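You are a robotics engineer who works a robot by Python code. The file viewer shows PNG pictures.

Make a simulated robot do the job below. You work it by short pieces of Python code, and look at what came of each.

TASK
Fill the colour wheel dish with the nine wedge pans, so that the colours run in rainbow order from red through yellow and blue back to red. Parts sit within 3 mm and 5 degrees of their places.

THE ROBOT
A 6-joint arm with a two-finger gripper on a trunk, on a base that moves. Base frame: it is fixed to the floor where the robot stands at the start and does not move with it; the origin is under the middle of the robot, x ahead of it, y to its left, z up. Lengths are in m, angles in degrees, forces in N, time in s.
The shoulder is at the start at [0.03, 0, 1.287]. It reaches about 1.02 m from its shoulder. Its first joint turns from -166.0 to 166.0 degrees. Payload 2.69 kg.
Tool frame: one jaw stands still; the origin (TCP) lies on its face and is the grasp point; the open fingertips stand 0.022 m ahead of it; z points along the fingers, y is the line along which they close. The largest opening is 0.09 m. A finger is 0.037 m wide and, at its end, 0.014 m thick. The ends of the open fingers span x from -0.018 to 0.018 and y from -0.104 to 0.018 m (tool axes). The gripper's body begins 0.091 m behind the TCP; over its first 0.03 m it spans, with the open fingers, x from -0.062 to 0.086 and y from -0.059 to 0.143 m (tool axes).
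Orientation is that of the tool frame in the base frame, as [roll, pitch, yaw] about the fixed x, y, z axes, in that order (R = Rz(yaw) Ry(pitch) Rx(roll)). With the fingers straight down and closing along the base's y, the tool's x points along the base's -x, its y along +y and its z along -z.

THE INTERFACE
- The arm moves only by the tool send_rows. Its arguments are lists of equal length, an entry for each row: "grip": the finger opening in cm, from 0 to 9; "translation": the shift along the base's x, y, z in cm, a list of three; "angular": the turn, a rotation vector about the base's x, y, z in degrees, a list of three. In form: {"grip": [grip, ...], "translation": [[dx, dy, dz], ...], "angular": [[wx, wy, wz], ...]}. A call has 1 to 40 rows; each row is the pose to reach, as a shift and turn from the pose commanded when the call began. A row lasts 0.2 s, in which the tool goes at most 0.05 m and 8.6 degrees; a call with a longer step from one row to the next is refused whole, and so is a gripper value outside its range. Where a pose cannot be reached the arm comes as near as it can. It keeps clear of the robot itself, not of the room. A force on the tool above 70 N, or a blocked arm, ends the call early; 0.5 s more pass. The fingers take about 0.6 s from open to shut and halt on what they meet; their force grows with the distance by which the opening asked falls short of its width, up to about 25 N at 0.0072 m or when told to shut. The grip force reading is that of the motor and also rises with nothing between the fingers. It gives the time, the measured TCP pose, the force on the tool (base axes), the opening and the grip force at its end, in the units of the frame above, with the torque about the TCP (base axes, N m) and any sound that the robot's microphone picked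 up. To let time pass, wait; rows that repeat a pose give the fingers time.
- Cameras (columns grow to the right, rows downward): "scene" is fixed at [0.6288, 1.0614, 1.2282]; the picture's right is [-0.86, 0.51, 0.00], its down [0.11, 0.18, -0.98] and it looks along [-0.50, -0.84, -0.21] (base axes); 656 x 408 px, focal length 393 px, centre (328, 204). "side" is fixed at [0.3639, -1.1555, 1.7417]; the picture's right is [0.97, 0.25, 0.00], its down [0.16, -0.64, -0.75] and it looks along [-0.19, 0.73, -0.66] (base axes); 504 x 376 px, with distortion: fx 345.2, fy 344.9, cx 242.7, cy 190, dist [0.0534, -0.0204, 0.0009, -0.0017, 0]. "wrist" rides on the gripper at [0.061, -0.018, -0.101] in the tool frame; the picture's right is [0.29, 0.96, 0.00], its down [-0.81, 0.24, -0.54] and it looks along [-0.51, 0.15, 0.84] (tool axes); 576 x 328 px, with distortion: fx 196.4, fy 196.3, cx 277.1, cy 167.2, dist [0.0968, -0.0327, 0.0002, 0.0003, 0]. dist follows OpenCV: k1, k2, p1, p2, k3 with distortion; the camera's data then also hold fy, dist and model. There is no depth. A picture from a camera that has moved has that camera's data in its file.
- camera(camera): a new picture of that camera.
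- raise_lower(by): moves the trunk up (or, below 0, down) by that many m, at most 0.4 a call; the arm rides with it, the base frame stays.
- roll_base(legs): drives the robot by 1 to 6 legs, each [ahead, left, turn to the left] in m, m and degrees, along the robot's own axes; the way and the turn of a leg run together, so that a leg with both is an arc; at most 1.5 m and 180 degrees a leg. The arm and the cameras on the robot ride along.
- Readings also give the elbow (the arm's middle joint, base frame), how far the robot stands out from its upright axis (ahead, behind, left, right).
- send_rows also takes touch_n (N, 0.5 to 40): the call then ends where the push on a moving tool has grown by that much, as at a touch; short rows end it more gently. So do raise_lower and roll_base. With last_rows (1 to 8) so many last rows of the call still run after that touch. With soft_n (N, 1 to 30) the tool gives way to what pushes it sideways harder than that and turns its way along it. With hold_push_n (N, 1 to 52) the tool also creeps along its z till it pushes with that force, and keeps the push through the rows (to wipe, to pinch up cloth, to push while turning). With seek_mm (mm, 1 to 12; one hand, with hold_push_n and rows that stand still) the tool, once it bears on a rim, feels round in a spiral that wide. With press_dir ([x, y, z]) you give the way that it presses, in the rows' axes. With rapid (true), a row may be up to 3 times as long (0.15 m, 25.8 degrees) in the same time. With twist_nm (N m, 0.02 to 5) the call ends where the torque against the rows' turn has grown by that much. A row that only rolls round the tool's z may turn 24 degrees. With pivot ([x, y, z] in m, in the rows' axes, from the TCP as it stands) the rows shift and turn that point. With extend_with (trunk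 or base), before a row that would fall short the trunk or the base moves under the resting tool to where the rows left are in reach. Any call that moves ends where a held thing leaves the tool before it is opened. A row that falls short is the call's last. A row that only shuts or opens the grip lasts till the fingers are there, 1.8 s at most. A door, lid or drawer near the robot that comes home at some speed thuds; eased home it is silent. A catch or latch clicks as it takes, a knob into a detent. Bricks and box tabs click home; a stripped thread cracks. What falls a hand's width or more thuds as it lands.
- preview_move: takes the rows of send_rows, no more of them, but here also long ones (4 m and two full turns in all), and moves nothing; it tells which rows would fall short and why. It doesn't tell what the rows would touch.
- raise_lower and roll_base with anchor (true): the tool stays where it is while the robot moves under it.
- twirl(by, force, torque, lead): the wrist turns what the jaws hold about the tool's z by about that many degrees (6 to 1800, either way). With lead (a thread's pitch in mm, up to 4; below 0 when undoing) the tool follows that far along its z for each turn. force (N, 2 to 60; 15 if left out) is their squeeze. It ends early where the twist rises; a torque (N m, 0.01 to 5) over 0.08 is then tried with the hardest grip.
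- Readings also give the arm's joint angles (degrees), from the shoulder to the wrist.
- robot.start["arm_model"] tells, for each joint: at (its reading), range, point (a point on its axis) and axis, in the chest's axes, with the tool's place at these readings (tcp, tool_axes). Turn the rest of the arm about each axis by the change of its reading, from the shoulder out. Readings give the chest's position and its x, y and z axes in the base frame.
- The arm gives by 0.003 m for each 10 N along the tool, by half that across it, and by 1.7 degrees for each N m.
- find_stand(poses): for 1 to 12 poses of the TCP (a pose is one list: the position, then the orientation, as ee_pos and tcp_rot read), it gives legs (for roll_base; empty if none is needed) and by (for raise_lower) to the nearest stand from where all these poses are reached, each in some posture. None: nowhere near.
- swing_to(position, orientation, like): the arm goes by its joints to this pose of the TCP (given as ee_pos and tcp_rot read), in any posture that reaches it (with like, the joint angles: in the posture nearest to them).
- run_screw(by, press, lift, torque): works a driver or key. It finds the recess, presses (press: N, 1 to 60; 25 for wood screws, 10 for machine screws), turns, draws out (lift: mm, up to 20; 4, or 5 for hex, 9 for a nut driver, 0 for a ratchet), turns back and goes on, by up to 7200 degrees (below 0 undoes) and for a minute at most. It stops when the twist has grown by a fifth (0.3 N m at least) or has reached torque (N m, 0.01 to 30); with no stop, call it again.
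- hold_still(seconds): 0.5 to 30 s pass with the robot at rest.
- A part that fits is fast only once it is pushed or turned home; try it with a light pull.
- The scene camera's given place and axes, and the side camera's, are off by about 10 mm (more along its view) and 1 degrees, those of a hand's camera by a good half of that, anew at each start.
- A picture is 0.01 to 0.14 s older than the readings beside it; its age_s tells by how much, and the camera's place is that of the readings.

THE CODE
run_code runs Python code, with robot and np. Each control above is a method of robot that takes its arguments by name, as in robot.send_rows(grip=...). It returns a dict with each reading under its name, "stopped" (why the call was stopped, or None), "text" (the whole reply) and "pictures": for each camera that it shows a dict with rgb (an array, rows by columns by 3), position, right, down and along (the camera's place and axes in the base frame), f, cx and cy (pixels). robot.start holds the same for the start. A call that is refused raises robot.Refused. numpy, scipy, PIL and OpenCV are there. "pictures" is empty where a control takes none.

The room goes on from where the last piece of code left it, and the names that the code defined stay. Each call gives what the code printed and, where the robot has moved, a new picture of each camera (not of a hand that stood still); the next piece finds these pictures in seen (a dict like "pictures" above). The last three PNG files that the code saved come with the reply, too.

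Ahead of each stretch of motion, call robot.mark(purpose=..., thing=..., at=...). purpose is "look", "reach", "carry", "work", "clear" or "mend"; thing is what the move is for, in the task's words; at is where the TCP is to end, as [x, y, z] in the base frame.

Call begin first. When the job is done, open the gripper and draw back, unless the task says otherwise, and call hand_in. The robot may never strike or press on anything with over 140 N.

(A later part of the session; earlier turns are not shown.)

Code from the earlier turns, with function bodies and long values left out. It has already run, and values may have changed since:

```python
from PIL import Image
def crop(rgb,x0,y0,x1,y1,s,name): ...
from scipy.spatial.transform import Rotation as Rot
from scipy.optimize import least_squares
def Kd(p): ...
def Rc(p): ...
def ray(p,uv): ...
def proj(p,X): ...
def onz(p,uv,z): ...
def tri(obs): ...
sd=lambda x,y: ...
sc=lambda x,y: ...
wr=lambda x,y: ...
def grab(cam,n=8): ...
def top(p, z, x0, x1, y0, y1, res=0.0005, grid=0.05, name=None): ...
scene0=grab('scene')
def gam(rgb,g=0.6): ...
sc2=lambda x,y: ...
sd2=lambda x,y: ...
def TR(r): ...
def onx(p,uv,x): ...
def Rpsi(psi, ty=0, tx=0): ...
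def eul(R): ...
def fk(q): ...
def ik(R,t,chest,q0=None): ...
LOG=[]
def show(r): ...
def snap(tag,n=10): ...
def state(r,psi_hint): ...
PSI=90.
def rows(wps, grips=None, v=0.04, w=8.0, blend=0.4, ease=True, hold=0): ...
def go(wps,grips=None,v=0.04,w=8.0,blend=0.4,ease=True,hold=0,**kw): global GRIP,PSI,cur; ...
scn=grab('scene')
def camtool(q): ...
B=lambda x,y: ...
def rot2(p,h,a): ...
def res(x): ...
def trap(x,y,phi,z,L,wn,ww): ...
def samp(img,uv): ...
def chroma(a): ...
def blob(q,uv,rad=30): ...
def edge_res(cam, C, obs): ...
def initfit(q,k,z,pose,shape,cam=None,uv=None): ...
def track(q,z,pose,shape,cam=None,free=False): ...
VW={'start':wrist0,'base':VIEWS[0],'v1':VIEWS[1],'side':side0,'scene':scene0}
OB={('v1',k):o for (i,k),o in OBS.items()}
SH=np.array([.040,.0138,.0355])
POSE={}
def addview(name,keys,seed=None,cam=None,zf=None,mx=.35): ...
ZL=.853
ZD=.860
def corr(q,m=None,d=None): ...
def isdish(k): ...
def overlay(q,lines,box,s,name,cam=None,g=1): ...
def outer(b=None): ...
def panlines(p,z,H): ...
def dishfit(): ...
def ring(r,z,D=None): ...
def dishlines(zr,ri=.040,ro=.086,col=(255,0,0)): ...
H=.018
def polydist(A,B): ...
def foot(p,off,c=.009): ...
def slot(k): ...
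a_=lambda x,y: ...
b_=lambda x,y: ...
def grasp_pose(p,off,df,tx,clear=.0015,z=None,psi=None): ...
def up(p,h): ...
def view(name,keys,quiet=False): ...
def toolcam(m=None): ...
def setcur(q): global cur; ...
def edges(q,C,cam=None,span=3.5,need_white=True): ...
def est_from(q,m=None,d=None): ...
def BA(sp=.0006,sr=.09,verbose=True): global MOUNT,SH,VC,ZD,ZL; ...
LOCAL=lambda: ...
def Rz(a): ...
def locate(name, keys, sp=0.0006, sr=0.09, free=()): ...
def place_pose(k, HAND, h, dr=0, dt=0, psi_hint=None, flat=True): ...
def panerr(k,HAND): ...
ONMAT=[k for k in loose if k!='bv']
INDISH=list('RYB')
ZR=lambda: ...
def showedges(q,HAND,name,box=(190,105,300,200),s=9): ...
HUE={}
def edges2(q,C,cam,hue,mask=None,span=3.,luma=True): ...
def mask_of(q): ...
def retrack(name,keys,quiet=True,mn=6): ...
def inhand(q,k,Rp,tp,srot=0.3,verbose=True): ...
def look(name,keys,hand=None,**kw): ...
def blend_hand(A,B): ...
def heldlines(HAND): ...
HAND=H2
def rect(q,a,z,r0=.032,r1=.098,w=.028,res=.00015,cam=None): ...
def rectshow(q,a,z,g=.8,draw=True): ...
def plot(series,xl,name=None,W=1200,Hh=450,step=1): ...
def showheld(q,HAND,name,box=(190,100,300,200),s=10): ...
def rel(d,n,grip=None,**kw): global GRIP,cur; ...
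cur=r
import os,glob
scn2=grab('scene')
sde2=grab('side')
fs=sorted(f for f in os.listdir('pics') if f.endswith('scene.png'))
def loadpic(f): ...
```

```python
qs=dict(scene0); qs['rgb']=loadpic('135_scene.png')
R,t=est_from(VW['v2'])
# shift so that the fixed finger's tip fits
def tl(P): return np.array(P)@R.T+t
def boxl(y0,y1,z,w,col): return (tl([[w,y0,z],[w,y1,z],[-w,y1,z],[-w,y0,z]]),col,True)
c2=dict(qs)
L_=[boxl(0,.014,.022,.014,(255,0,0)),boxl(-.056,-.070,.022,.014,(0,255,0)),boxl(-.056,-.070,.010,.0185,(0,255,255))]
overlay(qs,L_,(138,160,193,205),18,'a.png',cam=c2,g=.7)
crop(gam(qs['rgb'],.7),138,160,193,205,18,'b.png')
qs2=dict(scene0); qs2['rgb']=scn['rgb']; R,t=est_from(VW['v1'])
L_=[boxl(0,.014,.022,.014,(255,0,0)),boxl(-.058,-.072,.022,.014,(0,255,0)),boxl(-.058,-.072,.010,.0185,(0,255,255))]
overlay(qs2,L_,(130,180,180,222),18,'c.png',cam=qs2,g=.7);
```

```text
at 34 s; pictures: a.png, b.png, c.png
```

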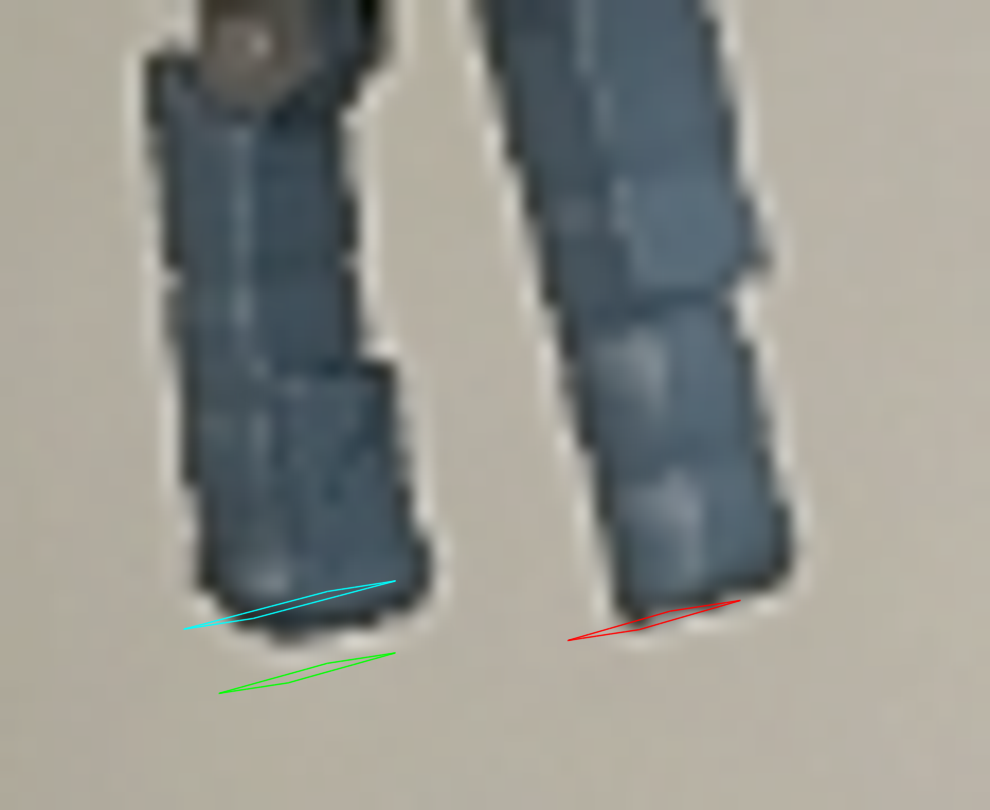

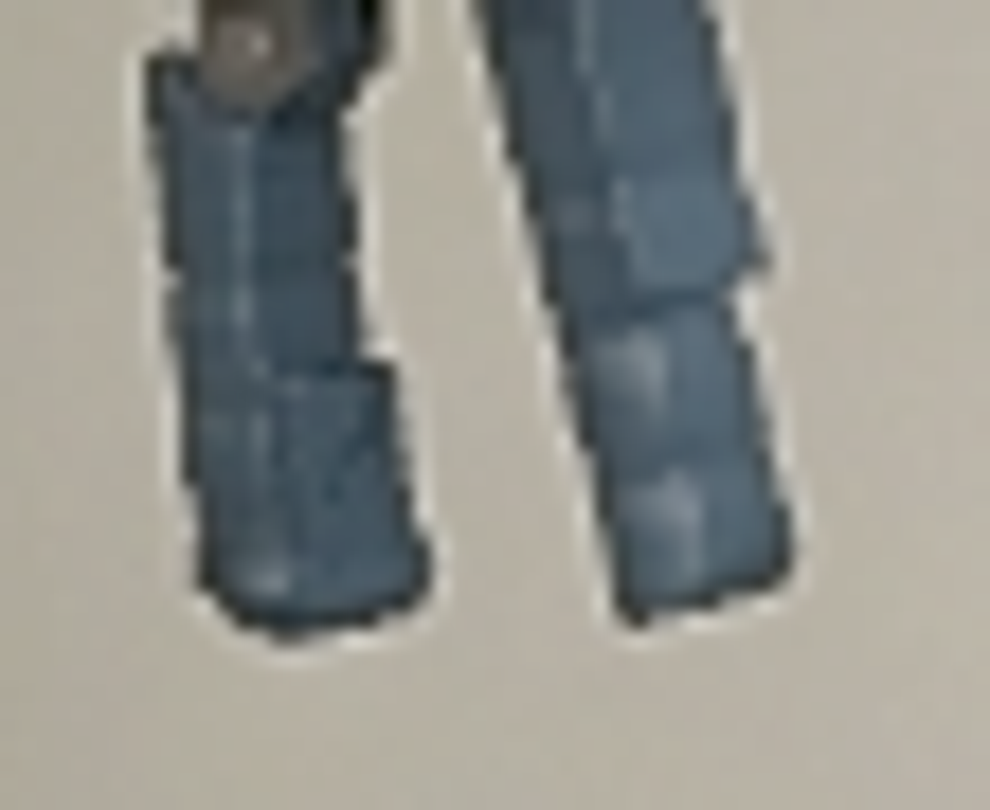

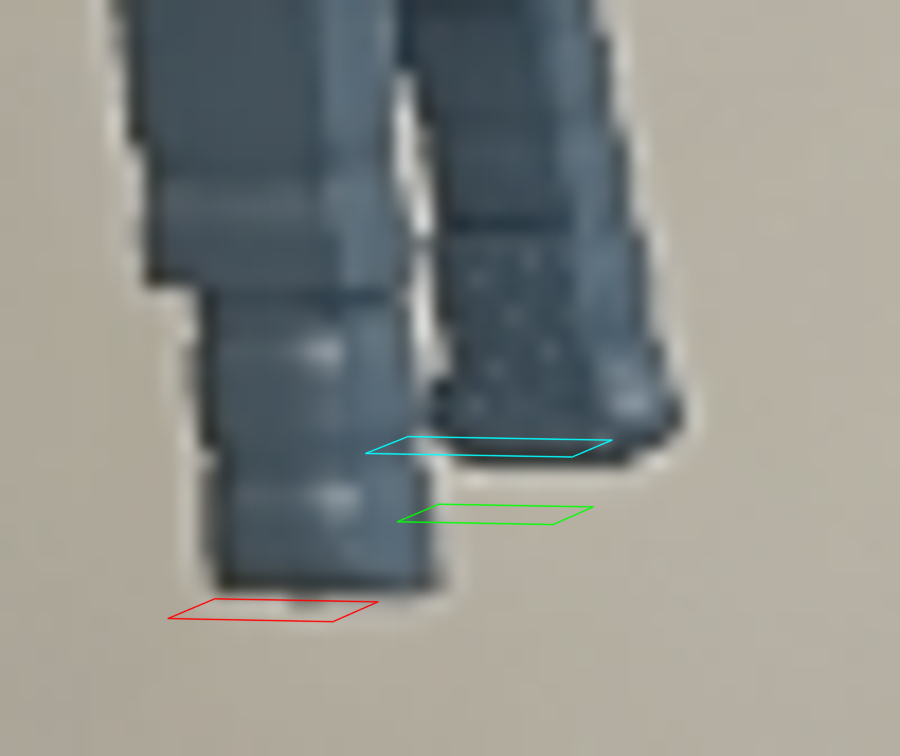

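```python
r=rel([0,-.0003,.0021],2)
q=look('h7',INDISH+ONMAT,HAND)
H2=inhand(q,'bv',*HAND); e=panerr('bv',H2)
if abs(e[0]-.0001)<.0005 and abs(e[1])<.0005:
    robot.mark(purpose='clear',thing='blue-violet wedge pan',at=[float(x) for x in cur['ee_pos']])
    r=robot.send_rows(grip=[4.3,4.6,4.9,4.9],translation=[[0,0,0]]*4,angular=[[0,0,0]]*4); cur=r; GRIP=4.9; show(r)
    q=look('h8',INDISH+ONMAT,HAND)
    H3=inhand(q,'bv',HAND[0],HAND[1]+[0,-.0008,.004],srot=3); panerr('bv',H3)
crop(gam(q['rgb'],.7),170,80,320,230,7,'c.png')
```

```text
{'stopped': None, 't': 34.3, 'ee_pos': [0.6266, -0.0129, 0.8722], 'tcp_rot': [170.0, -0.8, -0.3], 'wrist_force': [-0.1, 0.9, 0.0], 'ft_torque': [-0.01, -0.05, 0.02], 'opening': 0.0439, 'grip_force': 19.2, 'joint angles': [-21.8, 42.1, 0.0, 81.3, -11.0, 60.0, -151.8]}
   ["joints allow a turn about the tool's z of: [320.0, -20.0]"]
   located by [('R', 43), ('Y', 41), ('B', 24), ('v', 26), ('m', 29), ('ro', 21), ('o', 23), ('yo', 19), ('yg', 36), ('g', 29)] [ 1.55  1.49 -0.5 ] [ 0.08 -0.04 -0.12] rms 0.17
   est-ee mm [-0.73  0.99  0.23]
   in hand: shift mm [ 0.02  0.01 -0.09] turn [-0.17  0.13 -0.07] n 43 [0, 1, 2, 3] rms 0.09 inner top edge [-4.   1.2 10.3]
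   pan bottom vs seat: inward 0.78 sideways -0.33 up 4.71 mm; roll,pitch,yaw [ 0.19  0.42 -0.3 ]
at 34 s; pictures: scene, wrist, side, c.png
```

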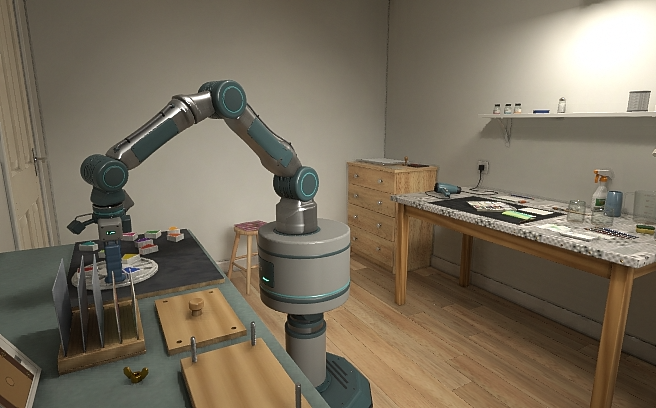

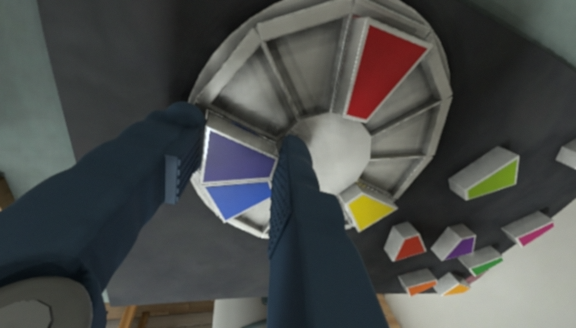

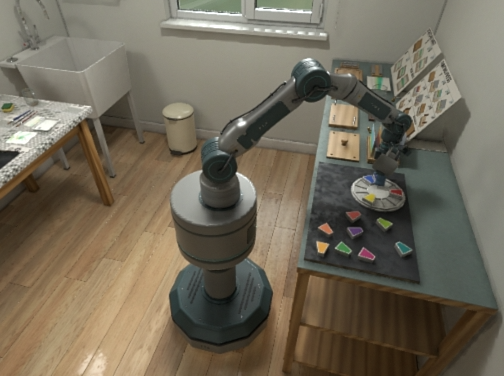

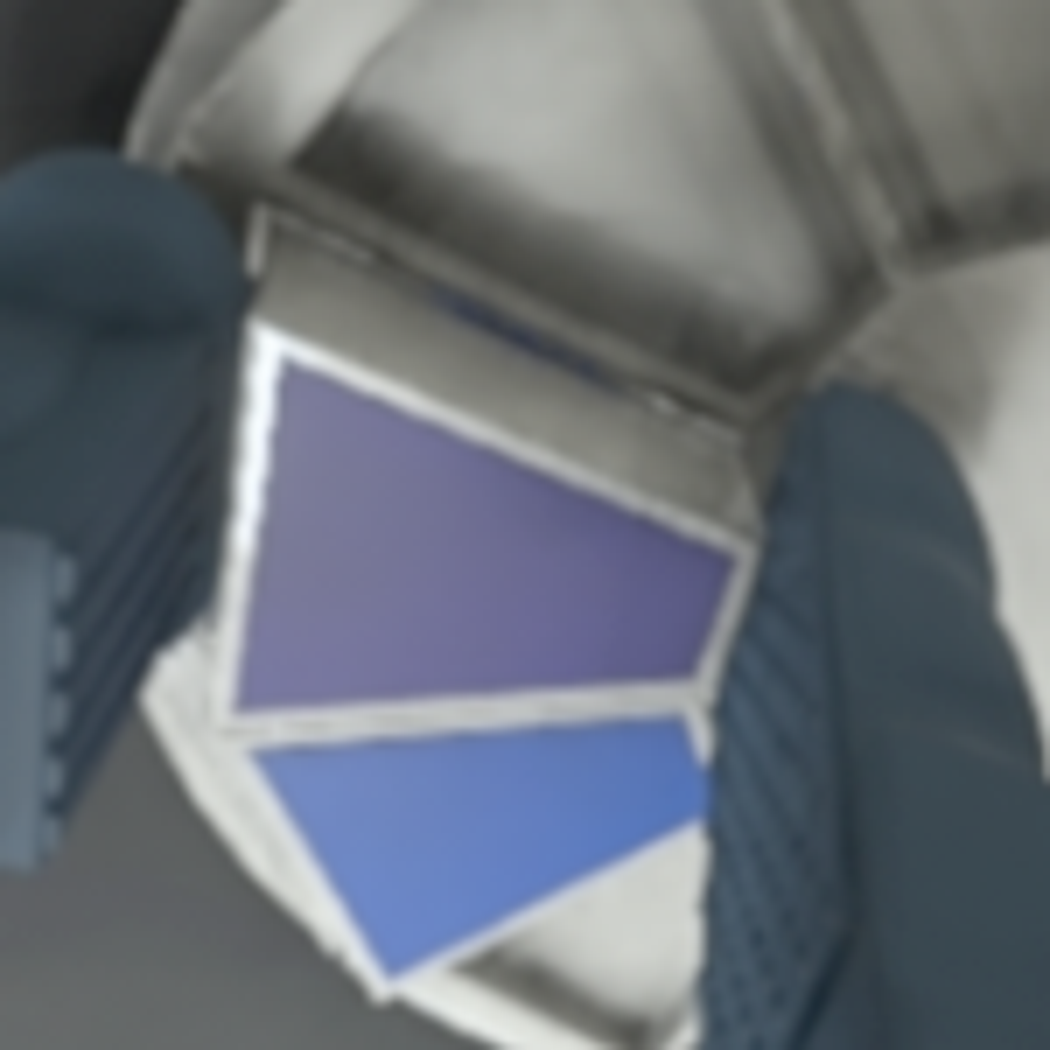

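```python
robot.mark(purpose='clear',thing='blue-violet wedge pan',at=[float(x) for x in cur['ee_pos']])
r=robot.send_rows(grip=[4.3,4.6,4.9,4.9],translation=[[0,0,0]]*4,angular=[[0,0,0]]*4); cur=r; GRIP=4.9; show(r)
q=look('h8',INDISH+ONMAT,HAND)
H3=inhand(q,'bv',HAND[0],HAND[1]+[0,-.0008,.004],srot=3); panerr('bv',H3)
crop(gam(q['rgb'],.7),170,80,320,230,7,'c.png')
```

```text
{'stopped': None, 't': 35.5, 'ee_pos': [0.6265, -0.0131, 0.8721], 'tcp_rot': [170.0, -0.7, -0.2], 'wrist_force': [-0.7, -0.6, 0.0], 'ft_torque': [0.01, 0.05, 0.02], 'opening': 0.049, 'grip_force': 0.1, 'joint angles': [-21.8, 42.1, 0.0, 81.2, -11.1, 60.1, -151.8]}
   ['mean force: [-0.23, 0.24, -0.14]', "joints allow a turn about the tool's z of: [320.0, -20.0]"]
   located by [('R', 43), ('Y', 41), ('B', 25), ('v', 27), ('m', 29), ('ro', 20), ('o', 23), ('yo', 20), ('yg', 36), ('g', 29)] [ 1.07  0.64 -0.5 ] [-0.13  0.03 -0.1 ] rms 0.17
   est-ee mm [-0.8   0.52  0.51]
   in hand: shift mm [ 0.84 -1.42  0.16] turn [-0.2   0.54 -0.35] n 43 [0, 1, 2, 3] rms 0.1 inner top edge [-3.3 -1.1 14.7]
   pan bottom vs seat: inward -0.03 sideways 0.32 up 0.27 mm; roll,pitch,yaw [ 0.09  0.65 -0.55]
at 36 s; pictures: scene, wrist, side, c.png
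```

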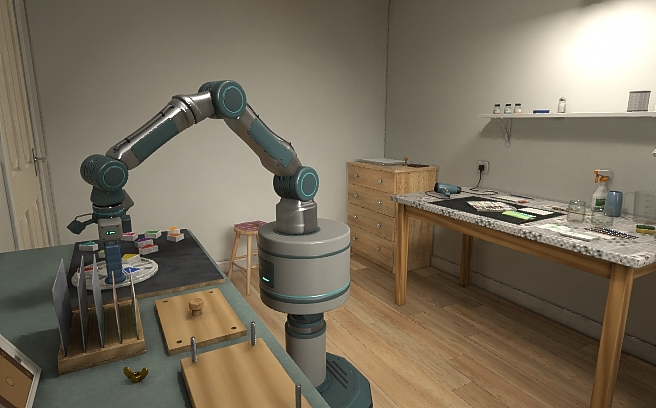

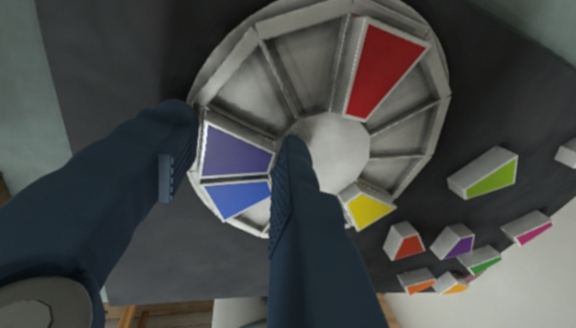

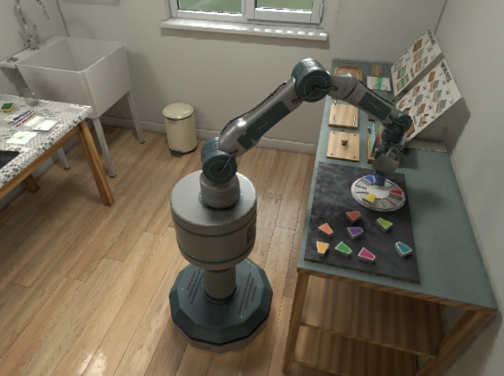

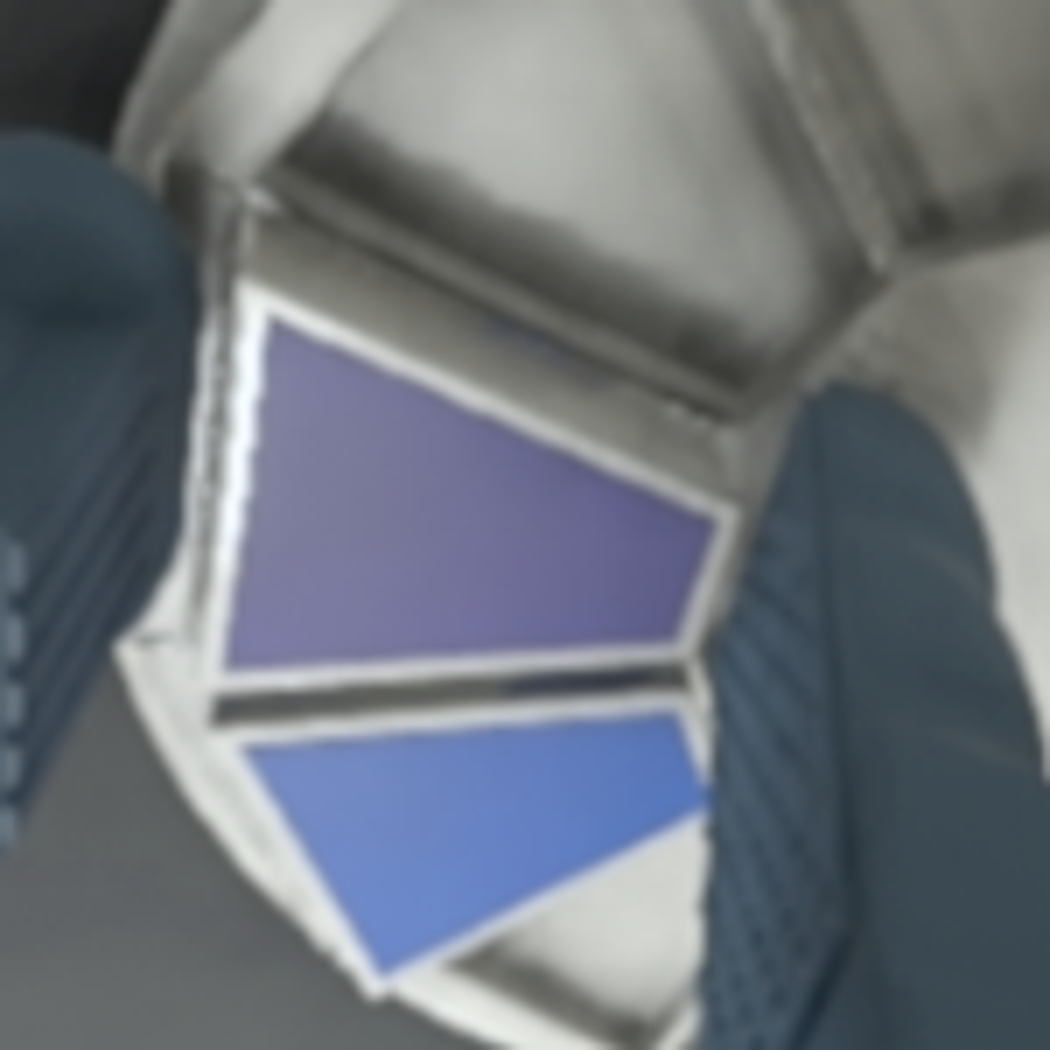

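```python
BW=.00225; DEPTH=.0052
NAMES=dict(bv='blue-violet',v='violet',m='red-violet',ro='red-orange',o='orange',yo='yellow-orange',yg='yellow-green',g='green',bg='blue-green')
def register(k,name,H3):
    R,t=TR(cur); tp=R@H3[1]+t; yaw=Rot.from_matrix(R@H3[0]).as_euler('xyz',degrees=True)[2]
    POSE[k+'*']=np.r_[tp[:2],yaw]; VW[name]['hand']=None; retrack(name,[k+'*'])
    cam=corr(VW[name]); ob=OB[(name,k+'*')]
    POSE[k+'*']=least_squares(lambda x:edge_res(cam,trap(*x,ZD,*SH),ob),POSE[k+'*'],x_scale=[.001,.001,2],loss='soft_l1',f_scale=.3).x
    INDISH.append(k+'*'); s=slot(k); print('   placed',k,(Rz(s[2])[:2,:2].T@(POSE[k+'*'][:2]-s[:2])*1e3).round(2),'mm',((POSE[k+'*'][2]-s[2]+180)%360-180).round(2),'deg')
register('bv','h8',H3)
for n in('h3','h4','h5','h6','h7'):
    for key in [x for x in OB if x[0]==n]: del OB[key]
def pick_psi(p,tx):
    # the turn of the hand that keeps the last joint in range
    q,_=ik(Rpsi(p[2],0,0),[*p[:2],.87],np.array(cur['chest position'])); return 90-q[0]-q[6]
def psi_for(xy,psi):
    ch=np.array(cur['chest position']); j1=-np.degrees(np.arctan2(xy[1]-ch[1],xy[0]-ch[0]-.028)); j7=(90-j1-psi+180)%360-180; return 90-j1-j7
def reach(k,off,df,tx,dpsi=0,opening=5.4,hover=.02):
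    global GP
    GP=dict(k=k,off=off,df=df,tx=tx,dpsi=dpsi)
    gp=grasp_pose(POSE[k],off,df,tx,psi=psi_for(POSE[k],POSE[k][2])+dpsi)
    robot.mark(purpose='reach',thing=NAMES[k]+' wedge pan',at=[float(x) for x in gp[:3]])
    s0=state(cur,PSI); w1=up(s0,.04); w2=up(gp,.052); wps=[w1,w2,up(gp,hover)]; gs=[GRIP,opening,opening]
    a=rows(wps,gs); pv=robot.preview_move(**a)['text']; print(pv,len(a['grip']))
    if 'every row is in reach' not in pv: return None
    r=go(wps,gs)
    q=look('p_'+k,INDISH+ONMAT,None,sp=.0008); retrack('p_'+k,[k],quiet=False)
    crop(gam(q['rgb'],.8),0,0,576,328,2,'a.png'); return q
reach('yg',.0035,.0115,-6)
BA(verbose=False); DISH=dishfit(); setcur(VW['p_yg']); print(POSE['yg'])
```

```text
placed bv [0.16 0.14] mm -0.3 deg
every row is in reach 20
{'stopped': None, 't': 40.1, 'ee_pos': [0.6136, -0.213, 0.8822], 'tcp_rot': [174.2, 0.0, -129.4], 'wrist_force': [0.2, 0.9, -0.1], 'ft_torque': [0.0, 0.04, 0.02], 'opening': 0.0544, 'grip_force': 0.0, 'joint angles': [1.8, 36.4, 0.0, 90.0, 4.2, 58.0, -54.6]}
   ["joints allow a turn about the tool's z of: [220.0, -110.0]"]
   state [  0.6136  -0.213    0.8822 140.6     -0.      -5.8   ] rows 20
   located by [('R', 15), ('Y', 13), ('ro', 42), ('yg', 38), ('bg', 21)] [-0.5  -0.17  1.35] [-0.19 -0.13 -0.19] rms 0.33
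   est-ee mm [-0.95 -0.55 -0.83]
   p_yg yg [0.19 0.02 0.75] 38 [0, 1, 2, 3] 0.32
mount mm [2.34 0.27 4.32] +- [0.41 0.4  0.26] deg [ 0.15 -0.42 -0.13] ZL,ZD 0.8496 0.8579 SH [40.147  13.9149 35.5128]
dish [ 0.6221 -0.0543 -0.3147  0.0627] [ 0.08 -0.04 -0.   -0.01  0.09  0.06 -0.07 -0.05 -0.05]
   est-ee mm [-0.99 -0.31 -1.27]
[  0.6329  -0.2242 141.0128]
at 40 s; pictures: scene, wrist, side, a.png
```

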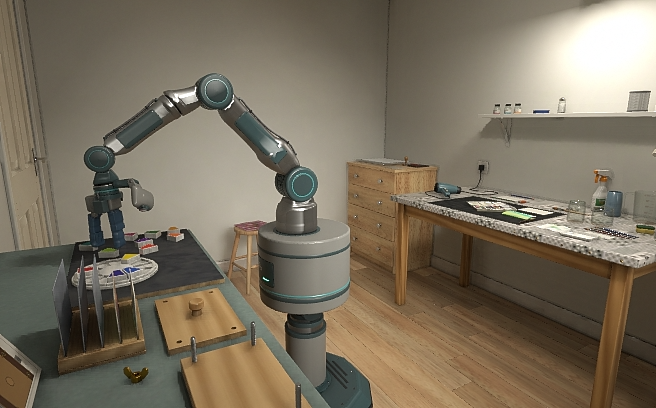

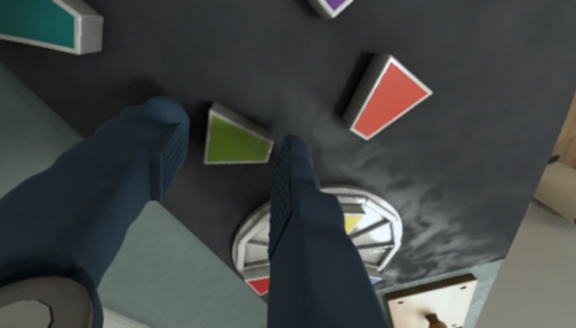

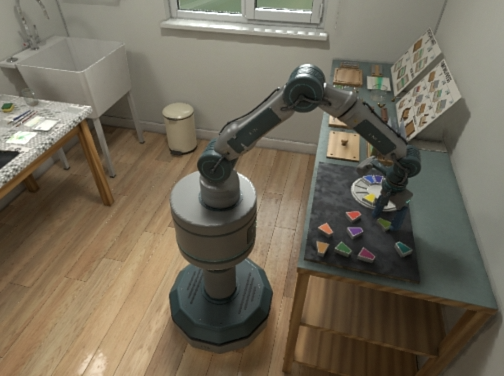

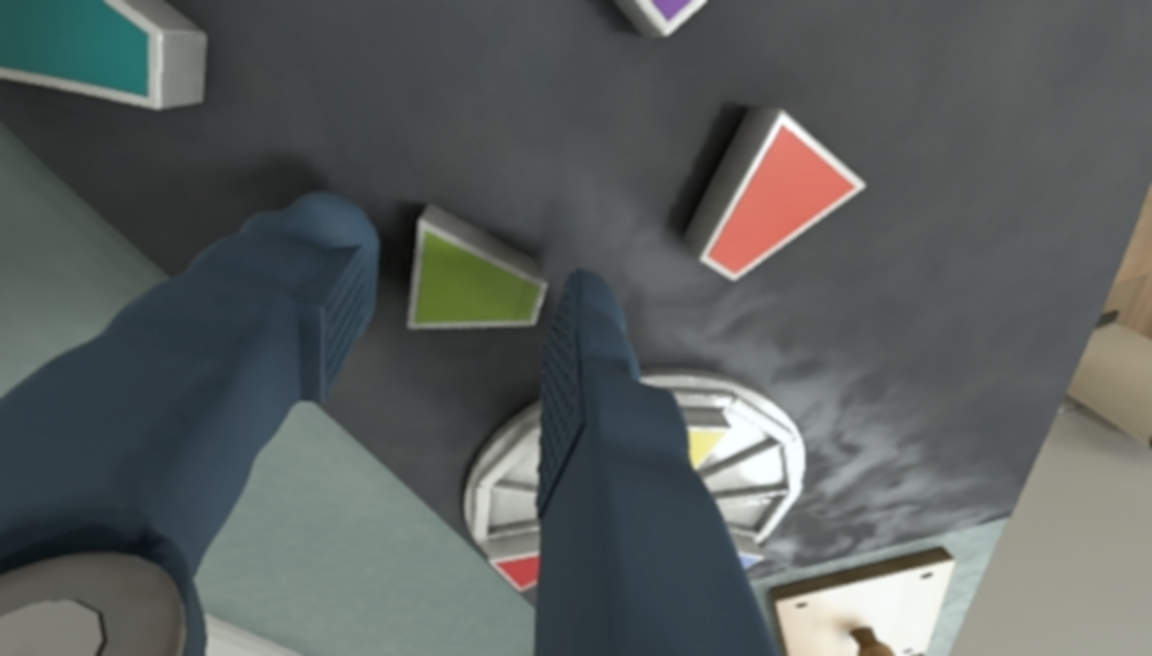

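```python
def grasp(sq=3.9,clear=.0008):
    global cur,GRIP,PSI,HAND
    k=GP['k']; gp=grasp_pose(POSE[k],GP['off'],GP['df'],GP['tx'],clear=clear,psi=psi_for(POSE[k],POSE[k][2])+GP['dpsi'])
    a=rows([gp],[5.1],v=.008,w=3,hold=1)
    for g in(4.5,sq,sq): a['grip'].append(g); a['translation'].append(a['translation'][-1]); a['angular'].append(a['angular'][-1])
    r=robot.send_rows(**a); cur=r; GRIP=sq; PSI=state(r,gp[3])[3]; LOG.append(r); show(r)
    ONMAT.remove(k)
    R,t=Rpsi(*gp[3:]),gp[:3]; Hg=(R.T@Rz(POSE[k][2]),R.T@(np.r_[POSE[k][:2],ZL]-t)+[0,.002,0])
    q=look('g_'+k,INDISH+ONMAT,Hg,sp=.0008)
    R,t=TR(cur); HAND=inhand(q,k,R.T@Rz(POSE[k][2]),R.T@(np.r_[POSE[k][:2],ZL]-t)+[0,.001,0],srot=.3)
    print('   pan now at',((R@HAND[1]+t-np.r_[POSE[k][:2],ZL])*1e3).round(2),Rot.from_matrix(Rz(-POSE[k][2])@R@HAND[0]).as_euler('xyz',degrees=True).round(2))
    depths(HAND); showheld(q,HAND,'a.png',box=(170,90,320,210),s=7); return q
JAW=np.array([0,-.051,.0187])
def depths(Hh):
    n=Hh[0][:,2]; df=-(np.array([0,0,.022])-Hh[1])@n; dm=-(JAW-Hh[1])@n
    print('   tip depth under the pan top: fixed %.1f moving %.1f mm'%(df*1e3,dm*1e3)); return df,dm
depths(H2)
q=grasp()
```

```text
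tip depth under the pan top: fixed 11.7 moving 17.7 mm
{'stopped': None, 't': 42.8, 'ee_pos': [0.6147, -0.213, 0.8599], 'tcp_rot': [173.6, -0.3, -128.9], 'wrist_force': [0.0, -0.9, 0.4], 'ft_torque': [-0.05, 0.03, 0.02], 'opening': 0.0444, 'grip_force': 14.8, 'joint angles': [1.9, 38.6, 0.0, 89.8, 4.4, 56.6, -55.3]}
   ['mean force: [-0.16, 0.27, 0.29]', "joints allow a turn about the tool's z of: [220.0, -110.0]"]
   located by [('R', 14), ('Y', 11), ('ro', 43)] [-0.02  0.32 -0.94] [ 0.03 -0.06 -0.14] rms 0.17
   est-ee mm [-0.4  -0.3  -0.85]
   in hand: shift mm [ 0.2  -0.02 -0.73] turn [ 0.01  0.06 -0.12] n 43 [0, 1, 2, 3] rms 0.17 inner top edge [-3.1  0.9  8.8]
   pan now at [-0.82  0.41  0.83] [ 0.01  0.06 -0.12]
   tip depth under the pan top: fixed 13.2 moving 15.6 mm
at 43 s; pictures: scene, wrist, side, a.png
```

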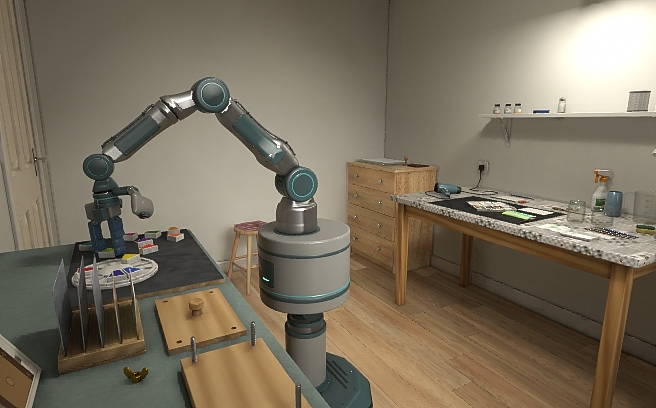

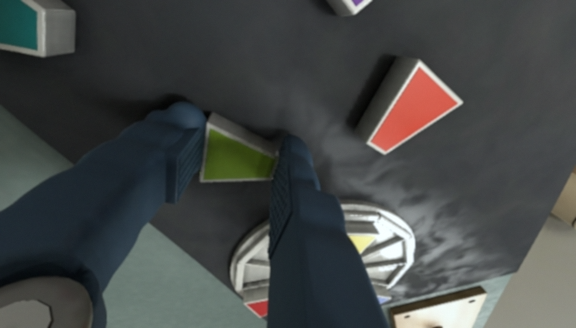

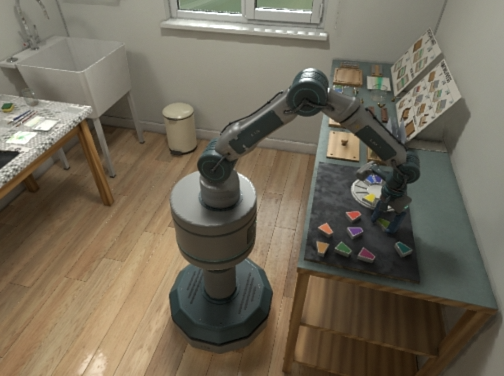

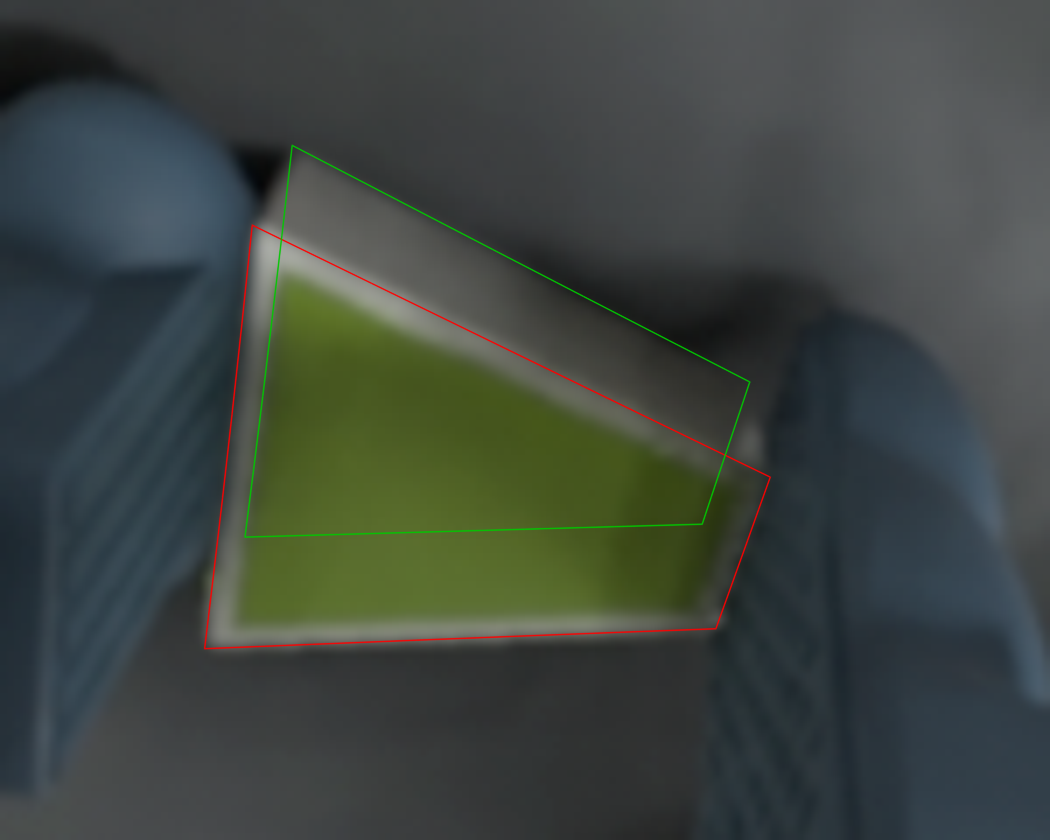

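```python
def inhand(q,k,Rp,tp,srot=0.3,sz=.002,sb=.3,verbose=True):
    tc=toolcam(); x=np.zeros(7); n=Rp[:,2]
    for it in range(4):
        P=lambda x:LOCAL()@(Rp@Rot.from_rotvec(x[3:6]).as_matrix()).T+tp+x[:3]
        ob=edges2(q,P(x),tc,HUE[k],span=3.5)
        s=least_squares(lambda x:np.r_[(edge_res(tc,P(x),ob)-x[6])/.3,x[:3]/.003,x[:3]@n/sz,x[3:5]/np.radians(srot),x[5]/np.radians(5),x[6]/sb],x,x_scale=[.001]*3+[.02]*3+[.3],loss='soft_l1',f_scale=2); x=s.x
    R,t=Rp@Rot.from_rotvec(x[3:6]).as_matrix(),tp+x[:3]
    if verbose: print('   in hand: shift mm',(x[:3]*1e3).round(2),'turn',np.degrees(x[3:6]).round(2),'bias',x[6].round(2),'n',len(ob),sorted({o[0] for o in ob}),'rms',(np.sqrt(np.mean(s.fun[:len(ob)]**2))*.3).round(2),'inner top edge',((t+R@[outer()[0]/2,0,0])*1e3).round(1))
    return R,t
k='yg'; R,t=TR(cur)
for sz in(.002,.0004,.0001): HAND=inhand(q,k,R.T@Rz(POSE[k][2]),R.T@(np.r_[POSE[k][:2],ZL]-t)+[0,.001,0],sz=sz)
HAND=inhand(q,k,R.T@Rz(POSE[k][2]),R.T@(np.r_[POSE[k][:2],ZL]-t)+[0,.001,0],sz=.0003); depths(HAND)
def hover_view(k,name,sz=.0003):
    global HAND
    q=look(name,INDISH+ONMAT,HAND,sp=.0009)
    Hn=inhand(q,k,*HAND,sz=sz); panerr(k,Hn)
    a,b=ring(.0393,ZD-H+DEPTH),ring(.0859,ZD-H+DEPTH)
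    im=overlay(q,dishlines(ZD-H+DEPTH,.0393,.0859)+heldlines(Hn),(170,60,330,220),6,'a.png',g=.8)
    return q,Hn
def carry(k,h=.010):
    global HAND
    s=slot(k); pp=place_pose(k,HAND,h,psi_hint=psi_for(s,s[2]))
    robot.mark(purpose='carry',thing=NAMES[k]+' wedge pan',at=[float(x) for x in up(pp,-h)[:3]])
    s0=state(cur,PSI); wps=[up(s0,.05),up(pp,.044-h),pp]
    a=rows(wps); pv=robot.preview_move(**a)['text']; print(pv,len(a['grip']))
    if 'every row is in reach' not in pv: return None
    go(wps)
    q,HAND=hover_view(k,'h_'+k); return q
q=carry('yg')
```

```text
in hand: shift mm [-0.02 -0.05 -0.36] turn [ 0.06  0.03 -0.07] bias -0.09 n 43 [0, 1, 2, 3] rms 0.16 inner top edge [-3.3  0.9  9.2]
   in hand: shift mm [-0.19 -0.07 -0.1 ] turn [ 0.09  0.02 -0.06] bias -0.14 n 43 [0, 1, 2, 3] rms 0.16 inner top edge [-3.5  0.9  9.4]
   in hand: shift mm [-0.24 -0.07 -0.02] turn [ 0.1   0.02 -0.06] bias -0.16 n 43 [0, 1, 2, 3] rms 0.16 inner top edge [-3.5  0.9  9.5]
   in hand: shift mm [-0.21 -0.07 -0.06] turn [ 0.09  0.02 -0.06] bias -0.15 n 43 [0, 1, 2, 3] rms 0.16 inner top edge [-3.5  0.9  9.5]
   tip depth under the pan top: fixed 12.5 moving 14.9 mm
every row is in reach 18
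{'stopped': None, 't': 46.9, 'ee_pos': [0.5856, -0.0709, 0.8789], 'tcp_rot': [174.0, 0.2, 120.0], 'wrist_force': [0.4, -0.4, -0.9], 'ft_torque': [0.02, -0.05, -0.01], 'opening': 0.0444, 'grip_force': 14.7, 'joint angles': [-13.4, 30.4, 0.0, 101.6, 2.2, 41.9, 72.0]}
   ["joints allow a turn about the tool's z of: [100.0, -240.0]"]
   state [ 0.5856 -0.0709  0.8789 30.021  -0.2011 -6.    ] rows 18
   located by [('R', 41), ('Y', 26), ('B', 44), ('bv*', 42), ('bg', 15)] [ 0.88  0.13 -1.06] [ 0.11  0.09 -0.07] rms 0.16
   est-ee mm [-1.18 -0.36 -1.28]
   in hand: shift mm [-0.18 -0.1   0.14] turn [-0.26  0.08 -0.48] bias -0.05 n 43 [0, 1, 2, 3] rms 0.15 inner top edge [-3.9  0.8  9.6]
   pan bottom vs seat: inward 0.94 sideways -0.02 up 10.34 mm; roll,pitch,yaw [-0.46  0.31 -0.27]
at 47 s; pictures: scene, wrist, side, a.png
```

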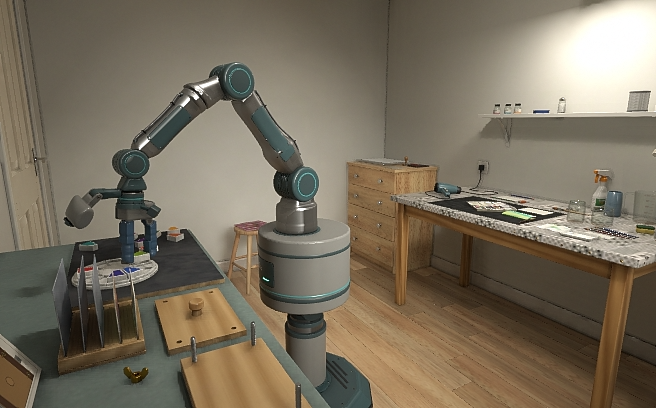

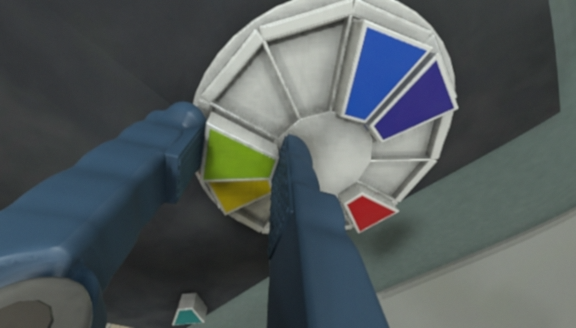

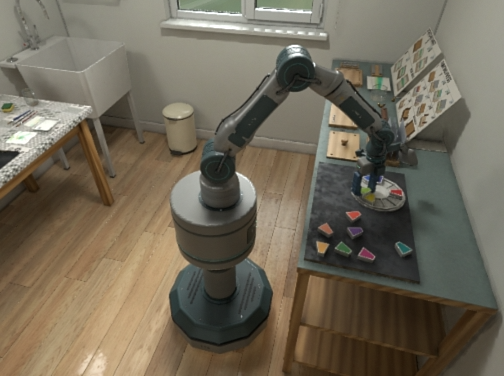

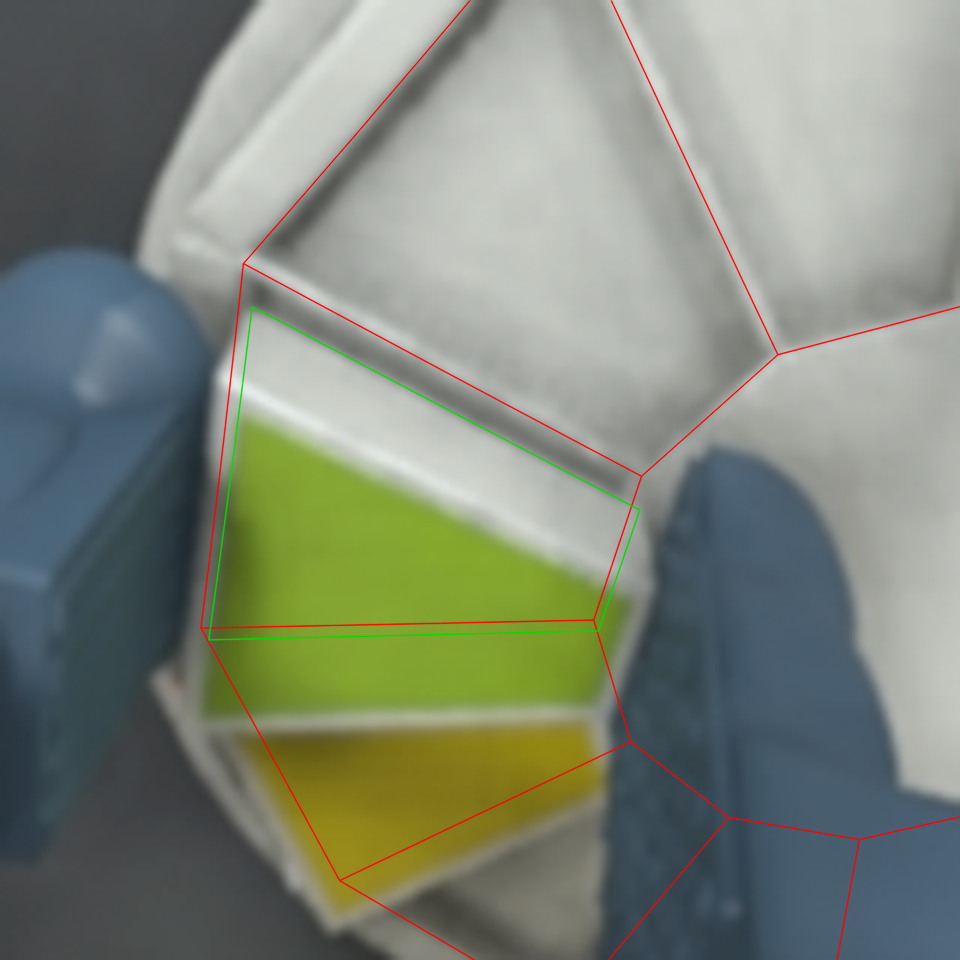

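```python
def lower(k,hend=None,hc=.0072,dr=0.0001,dt=0,touch=3):
    global HAND
    df,dm=depths(HAND)
    if hend is None: hend=max(df,dm)-(H-DEPTH)+.0004; hend=max(hend,0)
    s0=state(cur,PSI); s=slot(k); R,t=TR(cur)
    yaw=Rot.from_matrix(Rz(-s[2])@R@HAND[0]).as_euler('xyz',degrees=True)[2]
    s1=s0.copy(); s1[3]-=yaw if abs(yaw)>.4 else 0
    R1=Rpsi(*s1[3:]); b=HAND[1]-HAND[0]@[0,0,H]
    tgt=lambda h:np.r_[np.r_[s[:2],ZD-H+h]+Rz(s[2])@[dr,dt,0]-R1@b,s1[3:]]
    go([tgt(hc),tgt(hend)],v=.0016,w=1,blend=.15,ease=False,touch_n=touch)
    name='l_%s_%d'%(k,len(VW)); q,Hn=hover_view(k,name); HAND=Hn
    for key in [x for x in OB if x[0]==name]: del OB[key]
    R,t=TR(cur); e=Rz(s[2]).T@(R@(HAND[1]-HAND[0]@[0,0,H])+t-np.r_[s[:2],ZD-H]); return e
def release(k,e):
    global cur,GRIP
    robot.mark(purpose='clear',thing=NAMES[k]+' wedge pan',at=[float(x) for x in np.array(cur['ee_pos'])+[0,0,.04]])
    r=robot.send_rows(grip=[4.4,4.9,4.9],translation=[[0,0,0]]*3,angular=[[0,0,0]]*3); cur=r; GRIP=4.9; show(r)
    name='r_'+k; q=look(name,INDISH+ONMAT,HAND,sp=.0009)
    R,t=TR(cur); s=slot(k); H3=inhand(q,k,R.T@Rz(s[2]),R.T@(np.r_[s[:2],ZD]-t),srot=3,sz=.002); e=panerr(k,H3)
    crop(gam(q['rgb'],.8),170,70,330,230,6,'b.png')
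    register(k,name,H3); return e
e=lower('yg')
if e[2]<.0038: release('yg',e)
```

```text
tip depth under the pan top: fixed 12.3 moving 14.8 mm
{'stopped': None, 't': 48.5, 'ee_pos': [0.5842, -0.0714, 0.8708], 'tcp_rot': [174.0, 0.3, 120.0], 'wrist_force': [0.9, 0.4, -1.2], 'ft_torque': [0.01, 0.01, -0.01], 'opening': 0.0441, 'grip_force': 15.4, 'joint angles': [-13.5, 30.9, 0.0, 102.3, 2.2, 40.7, 72.0]}
   ["joints allow a turn about the tool's z of: [100.0, -240.0]"]
   state [ 0.5842 -0.0714  0.8708 30.0315 -0.3017 -5.9999] rows 6
   located by [('R', 42), ('Y', 35), ('B', 44), ('bv*', 42)] [ 0.59  0.7  -0.1 ] [-0.04  0.05 -0.15] rms 0.15
   est-ee mm [-1.29  0.13 -0.71]
   in hand: shift mm [-0.06  0.    0.1 ] turn [-0.18  0.03  0.08] bias -0.04 n 43 [0, 1, 2, 3] rms 0.14 inner top edge [-3.9  0.8  9.8]
   pan bottom vs seat: inward -0.42 sideways 0.54 up 2.75 mm; roll,pitch,yaw [-0.78  0.43 -0.2 ]
{'stopped': None, 't': 49.4, 'ee_pos': [0.5841, -0.0711, 0.8694], 'tcp_rot': [174.1, 0.2, 120.0], 'wrist_force': [0.5, 0.6, -0.5], 'ft_torque': [0.02, -0.01, 0.03], 'opening': 0.0494, 'grip_force': 0.0, 'joint angles': [-13.4, 31.1, 0.0, 102.1, 2.2, 40.8, 71.9]}
   ['mean force: [0.36, 0.27, -0.43]', "joints allow a turn about the tool's z of: [100.0, -240.0]"]
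   located by [('R', 42), ('Y', 35), ('B', 44), ('bv*', 42)] [ 0.68  0.97 -0.29] [-0.02  0.04 -0.12] rms 0.16
   est-ee mm [-0.69 -0.38 -0.32]
   in hand: shift mm [ 0.74 -0.47 -0.16] turn [-0.92 -0.02 -0.22] bias 0.03 n 43 [0, 1, 2, 3] rms 0.15 inner top edge [-3.5  0.1 11.1]
   pan bottom vs seat: inward -0.49 sideways 0.45 up 0.11 mm; roll,pitch,yaw [-0.92 -0.02 -0.22]
   placed yg [-0.45  0.66] mm -0.25 deg
at 49 s; pictures: scene, wrist, side, a.png, b.png
```

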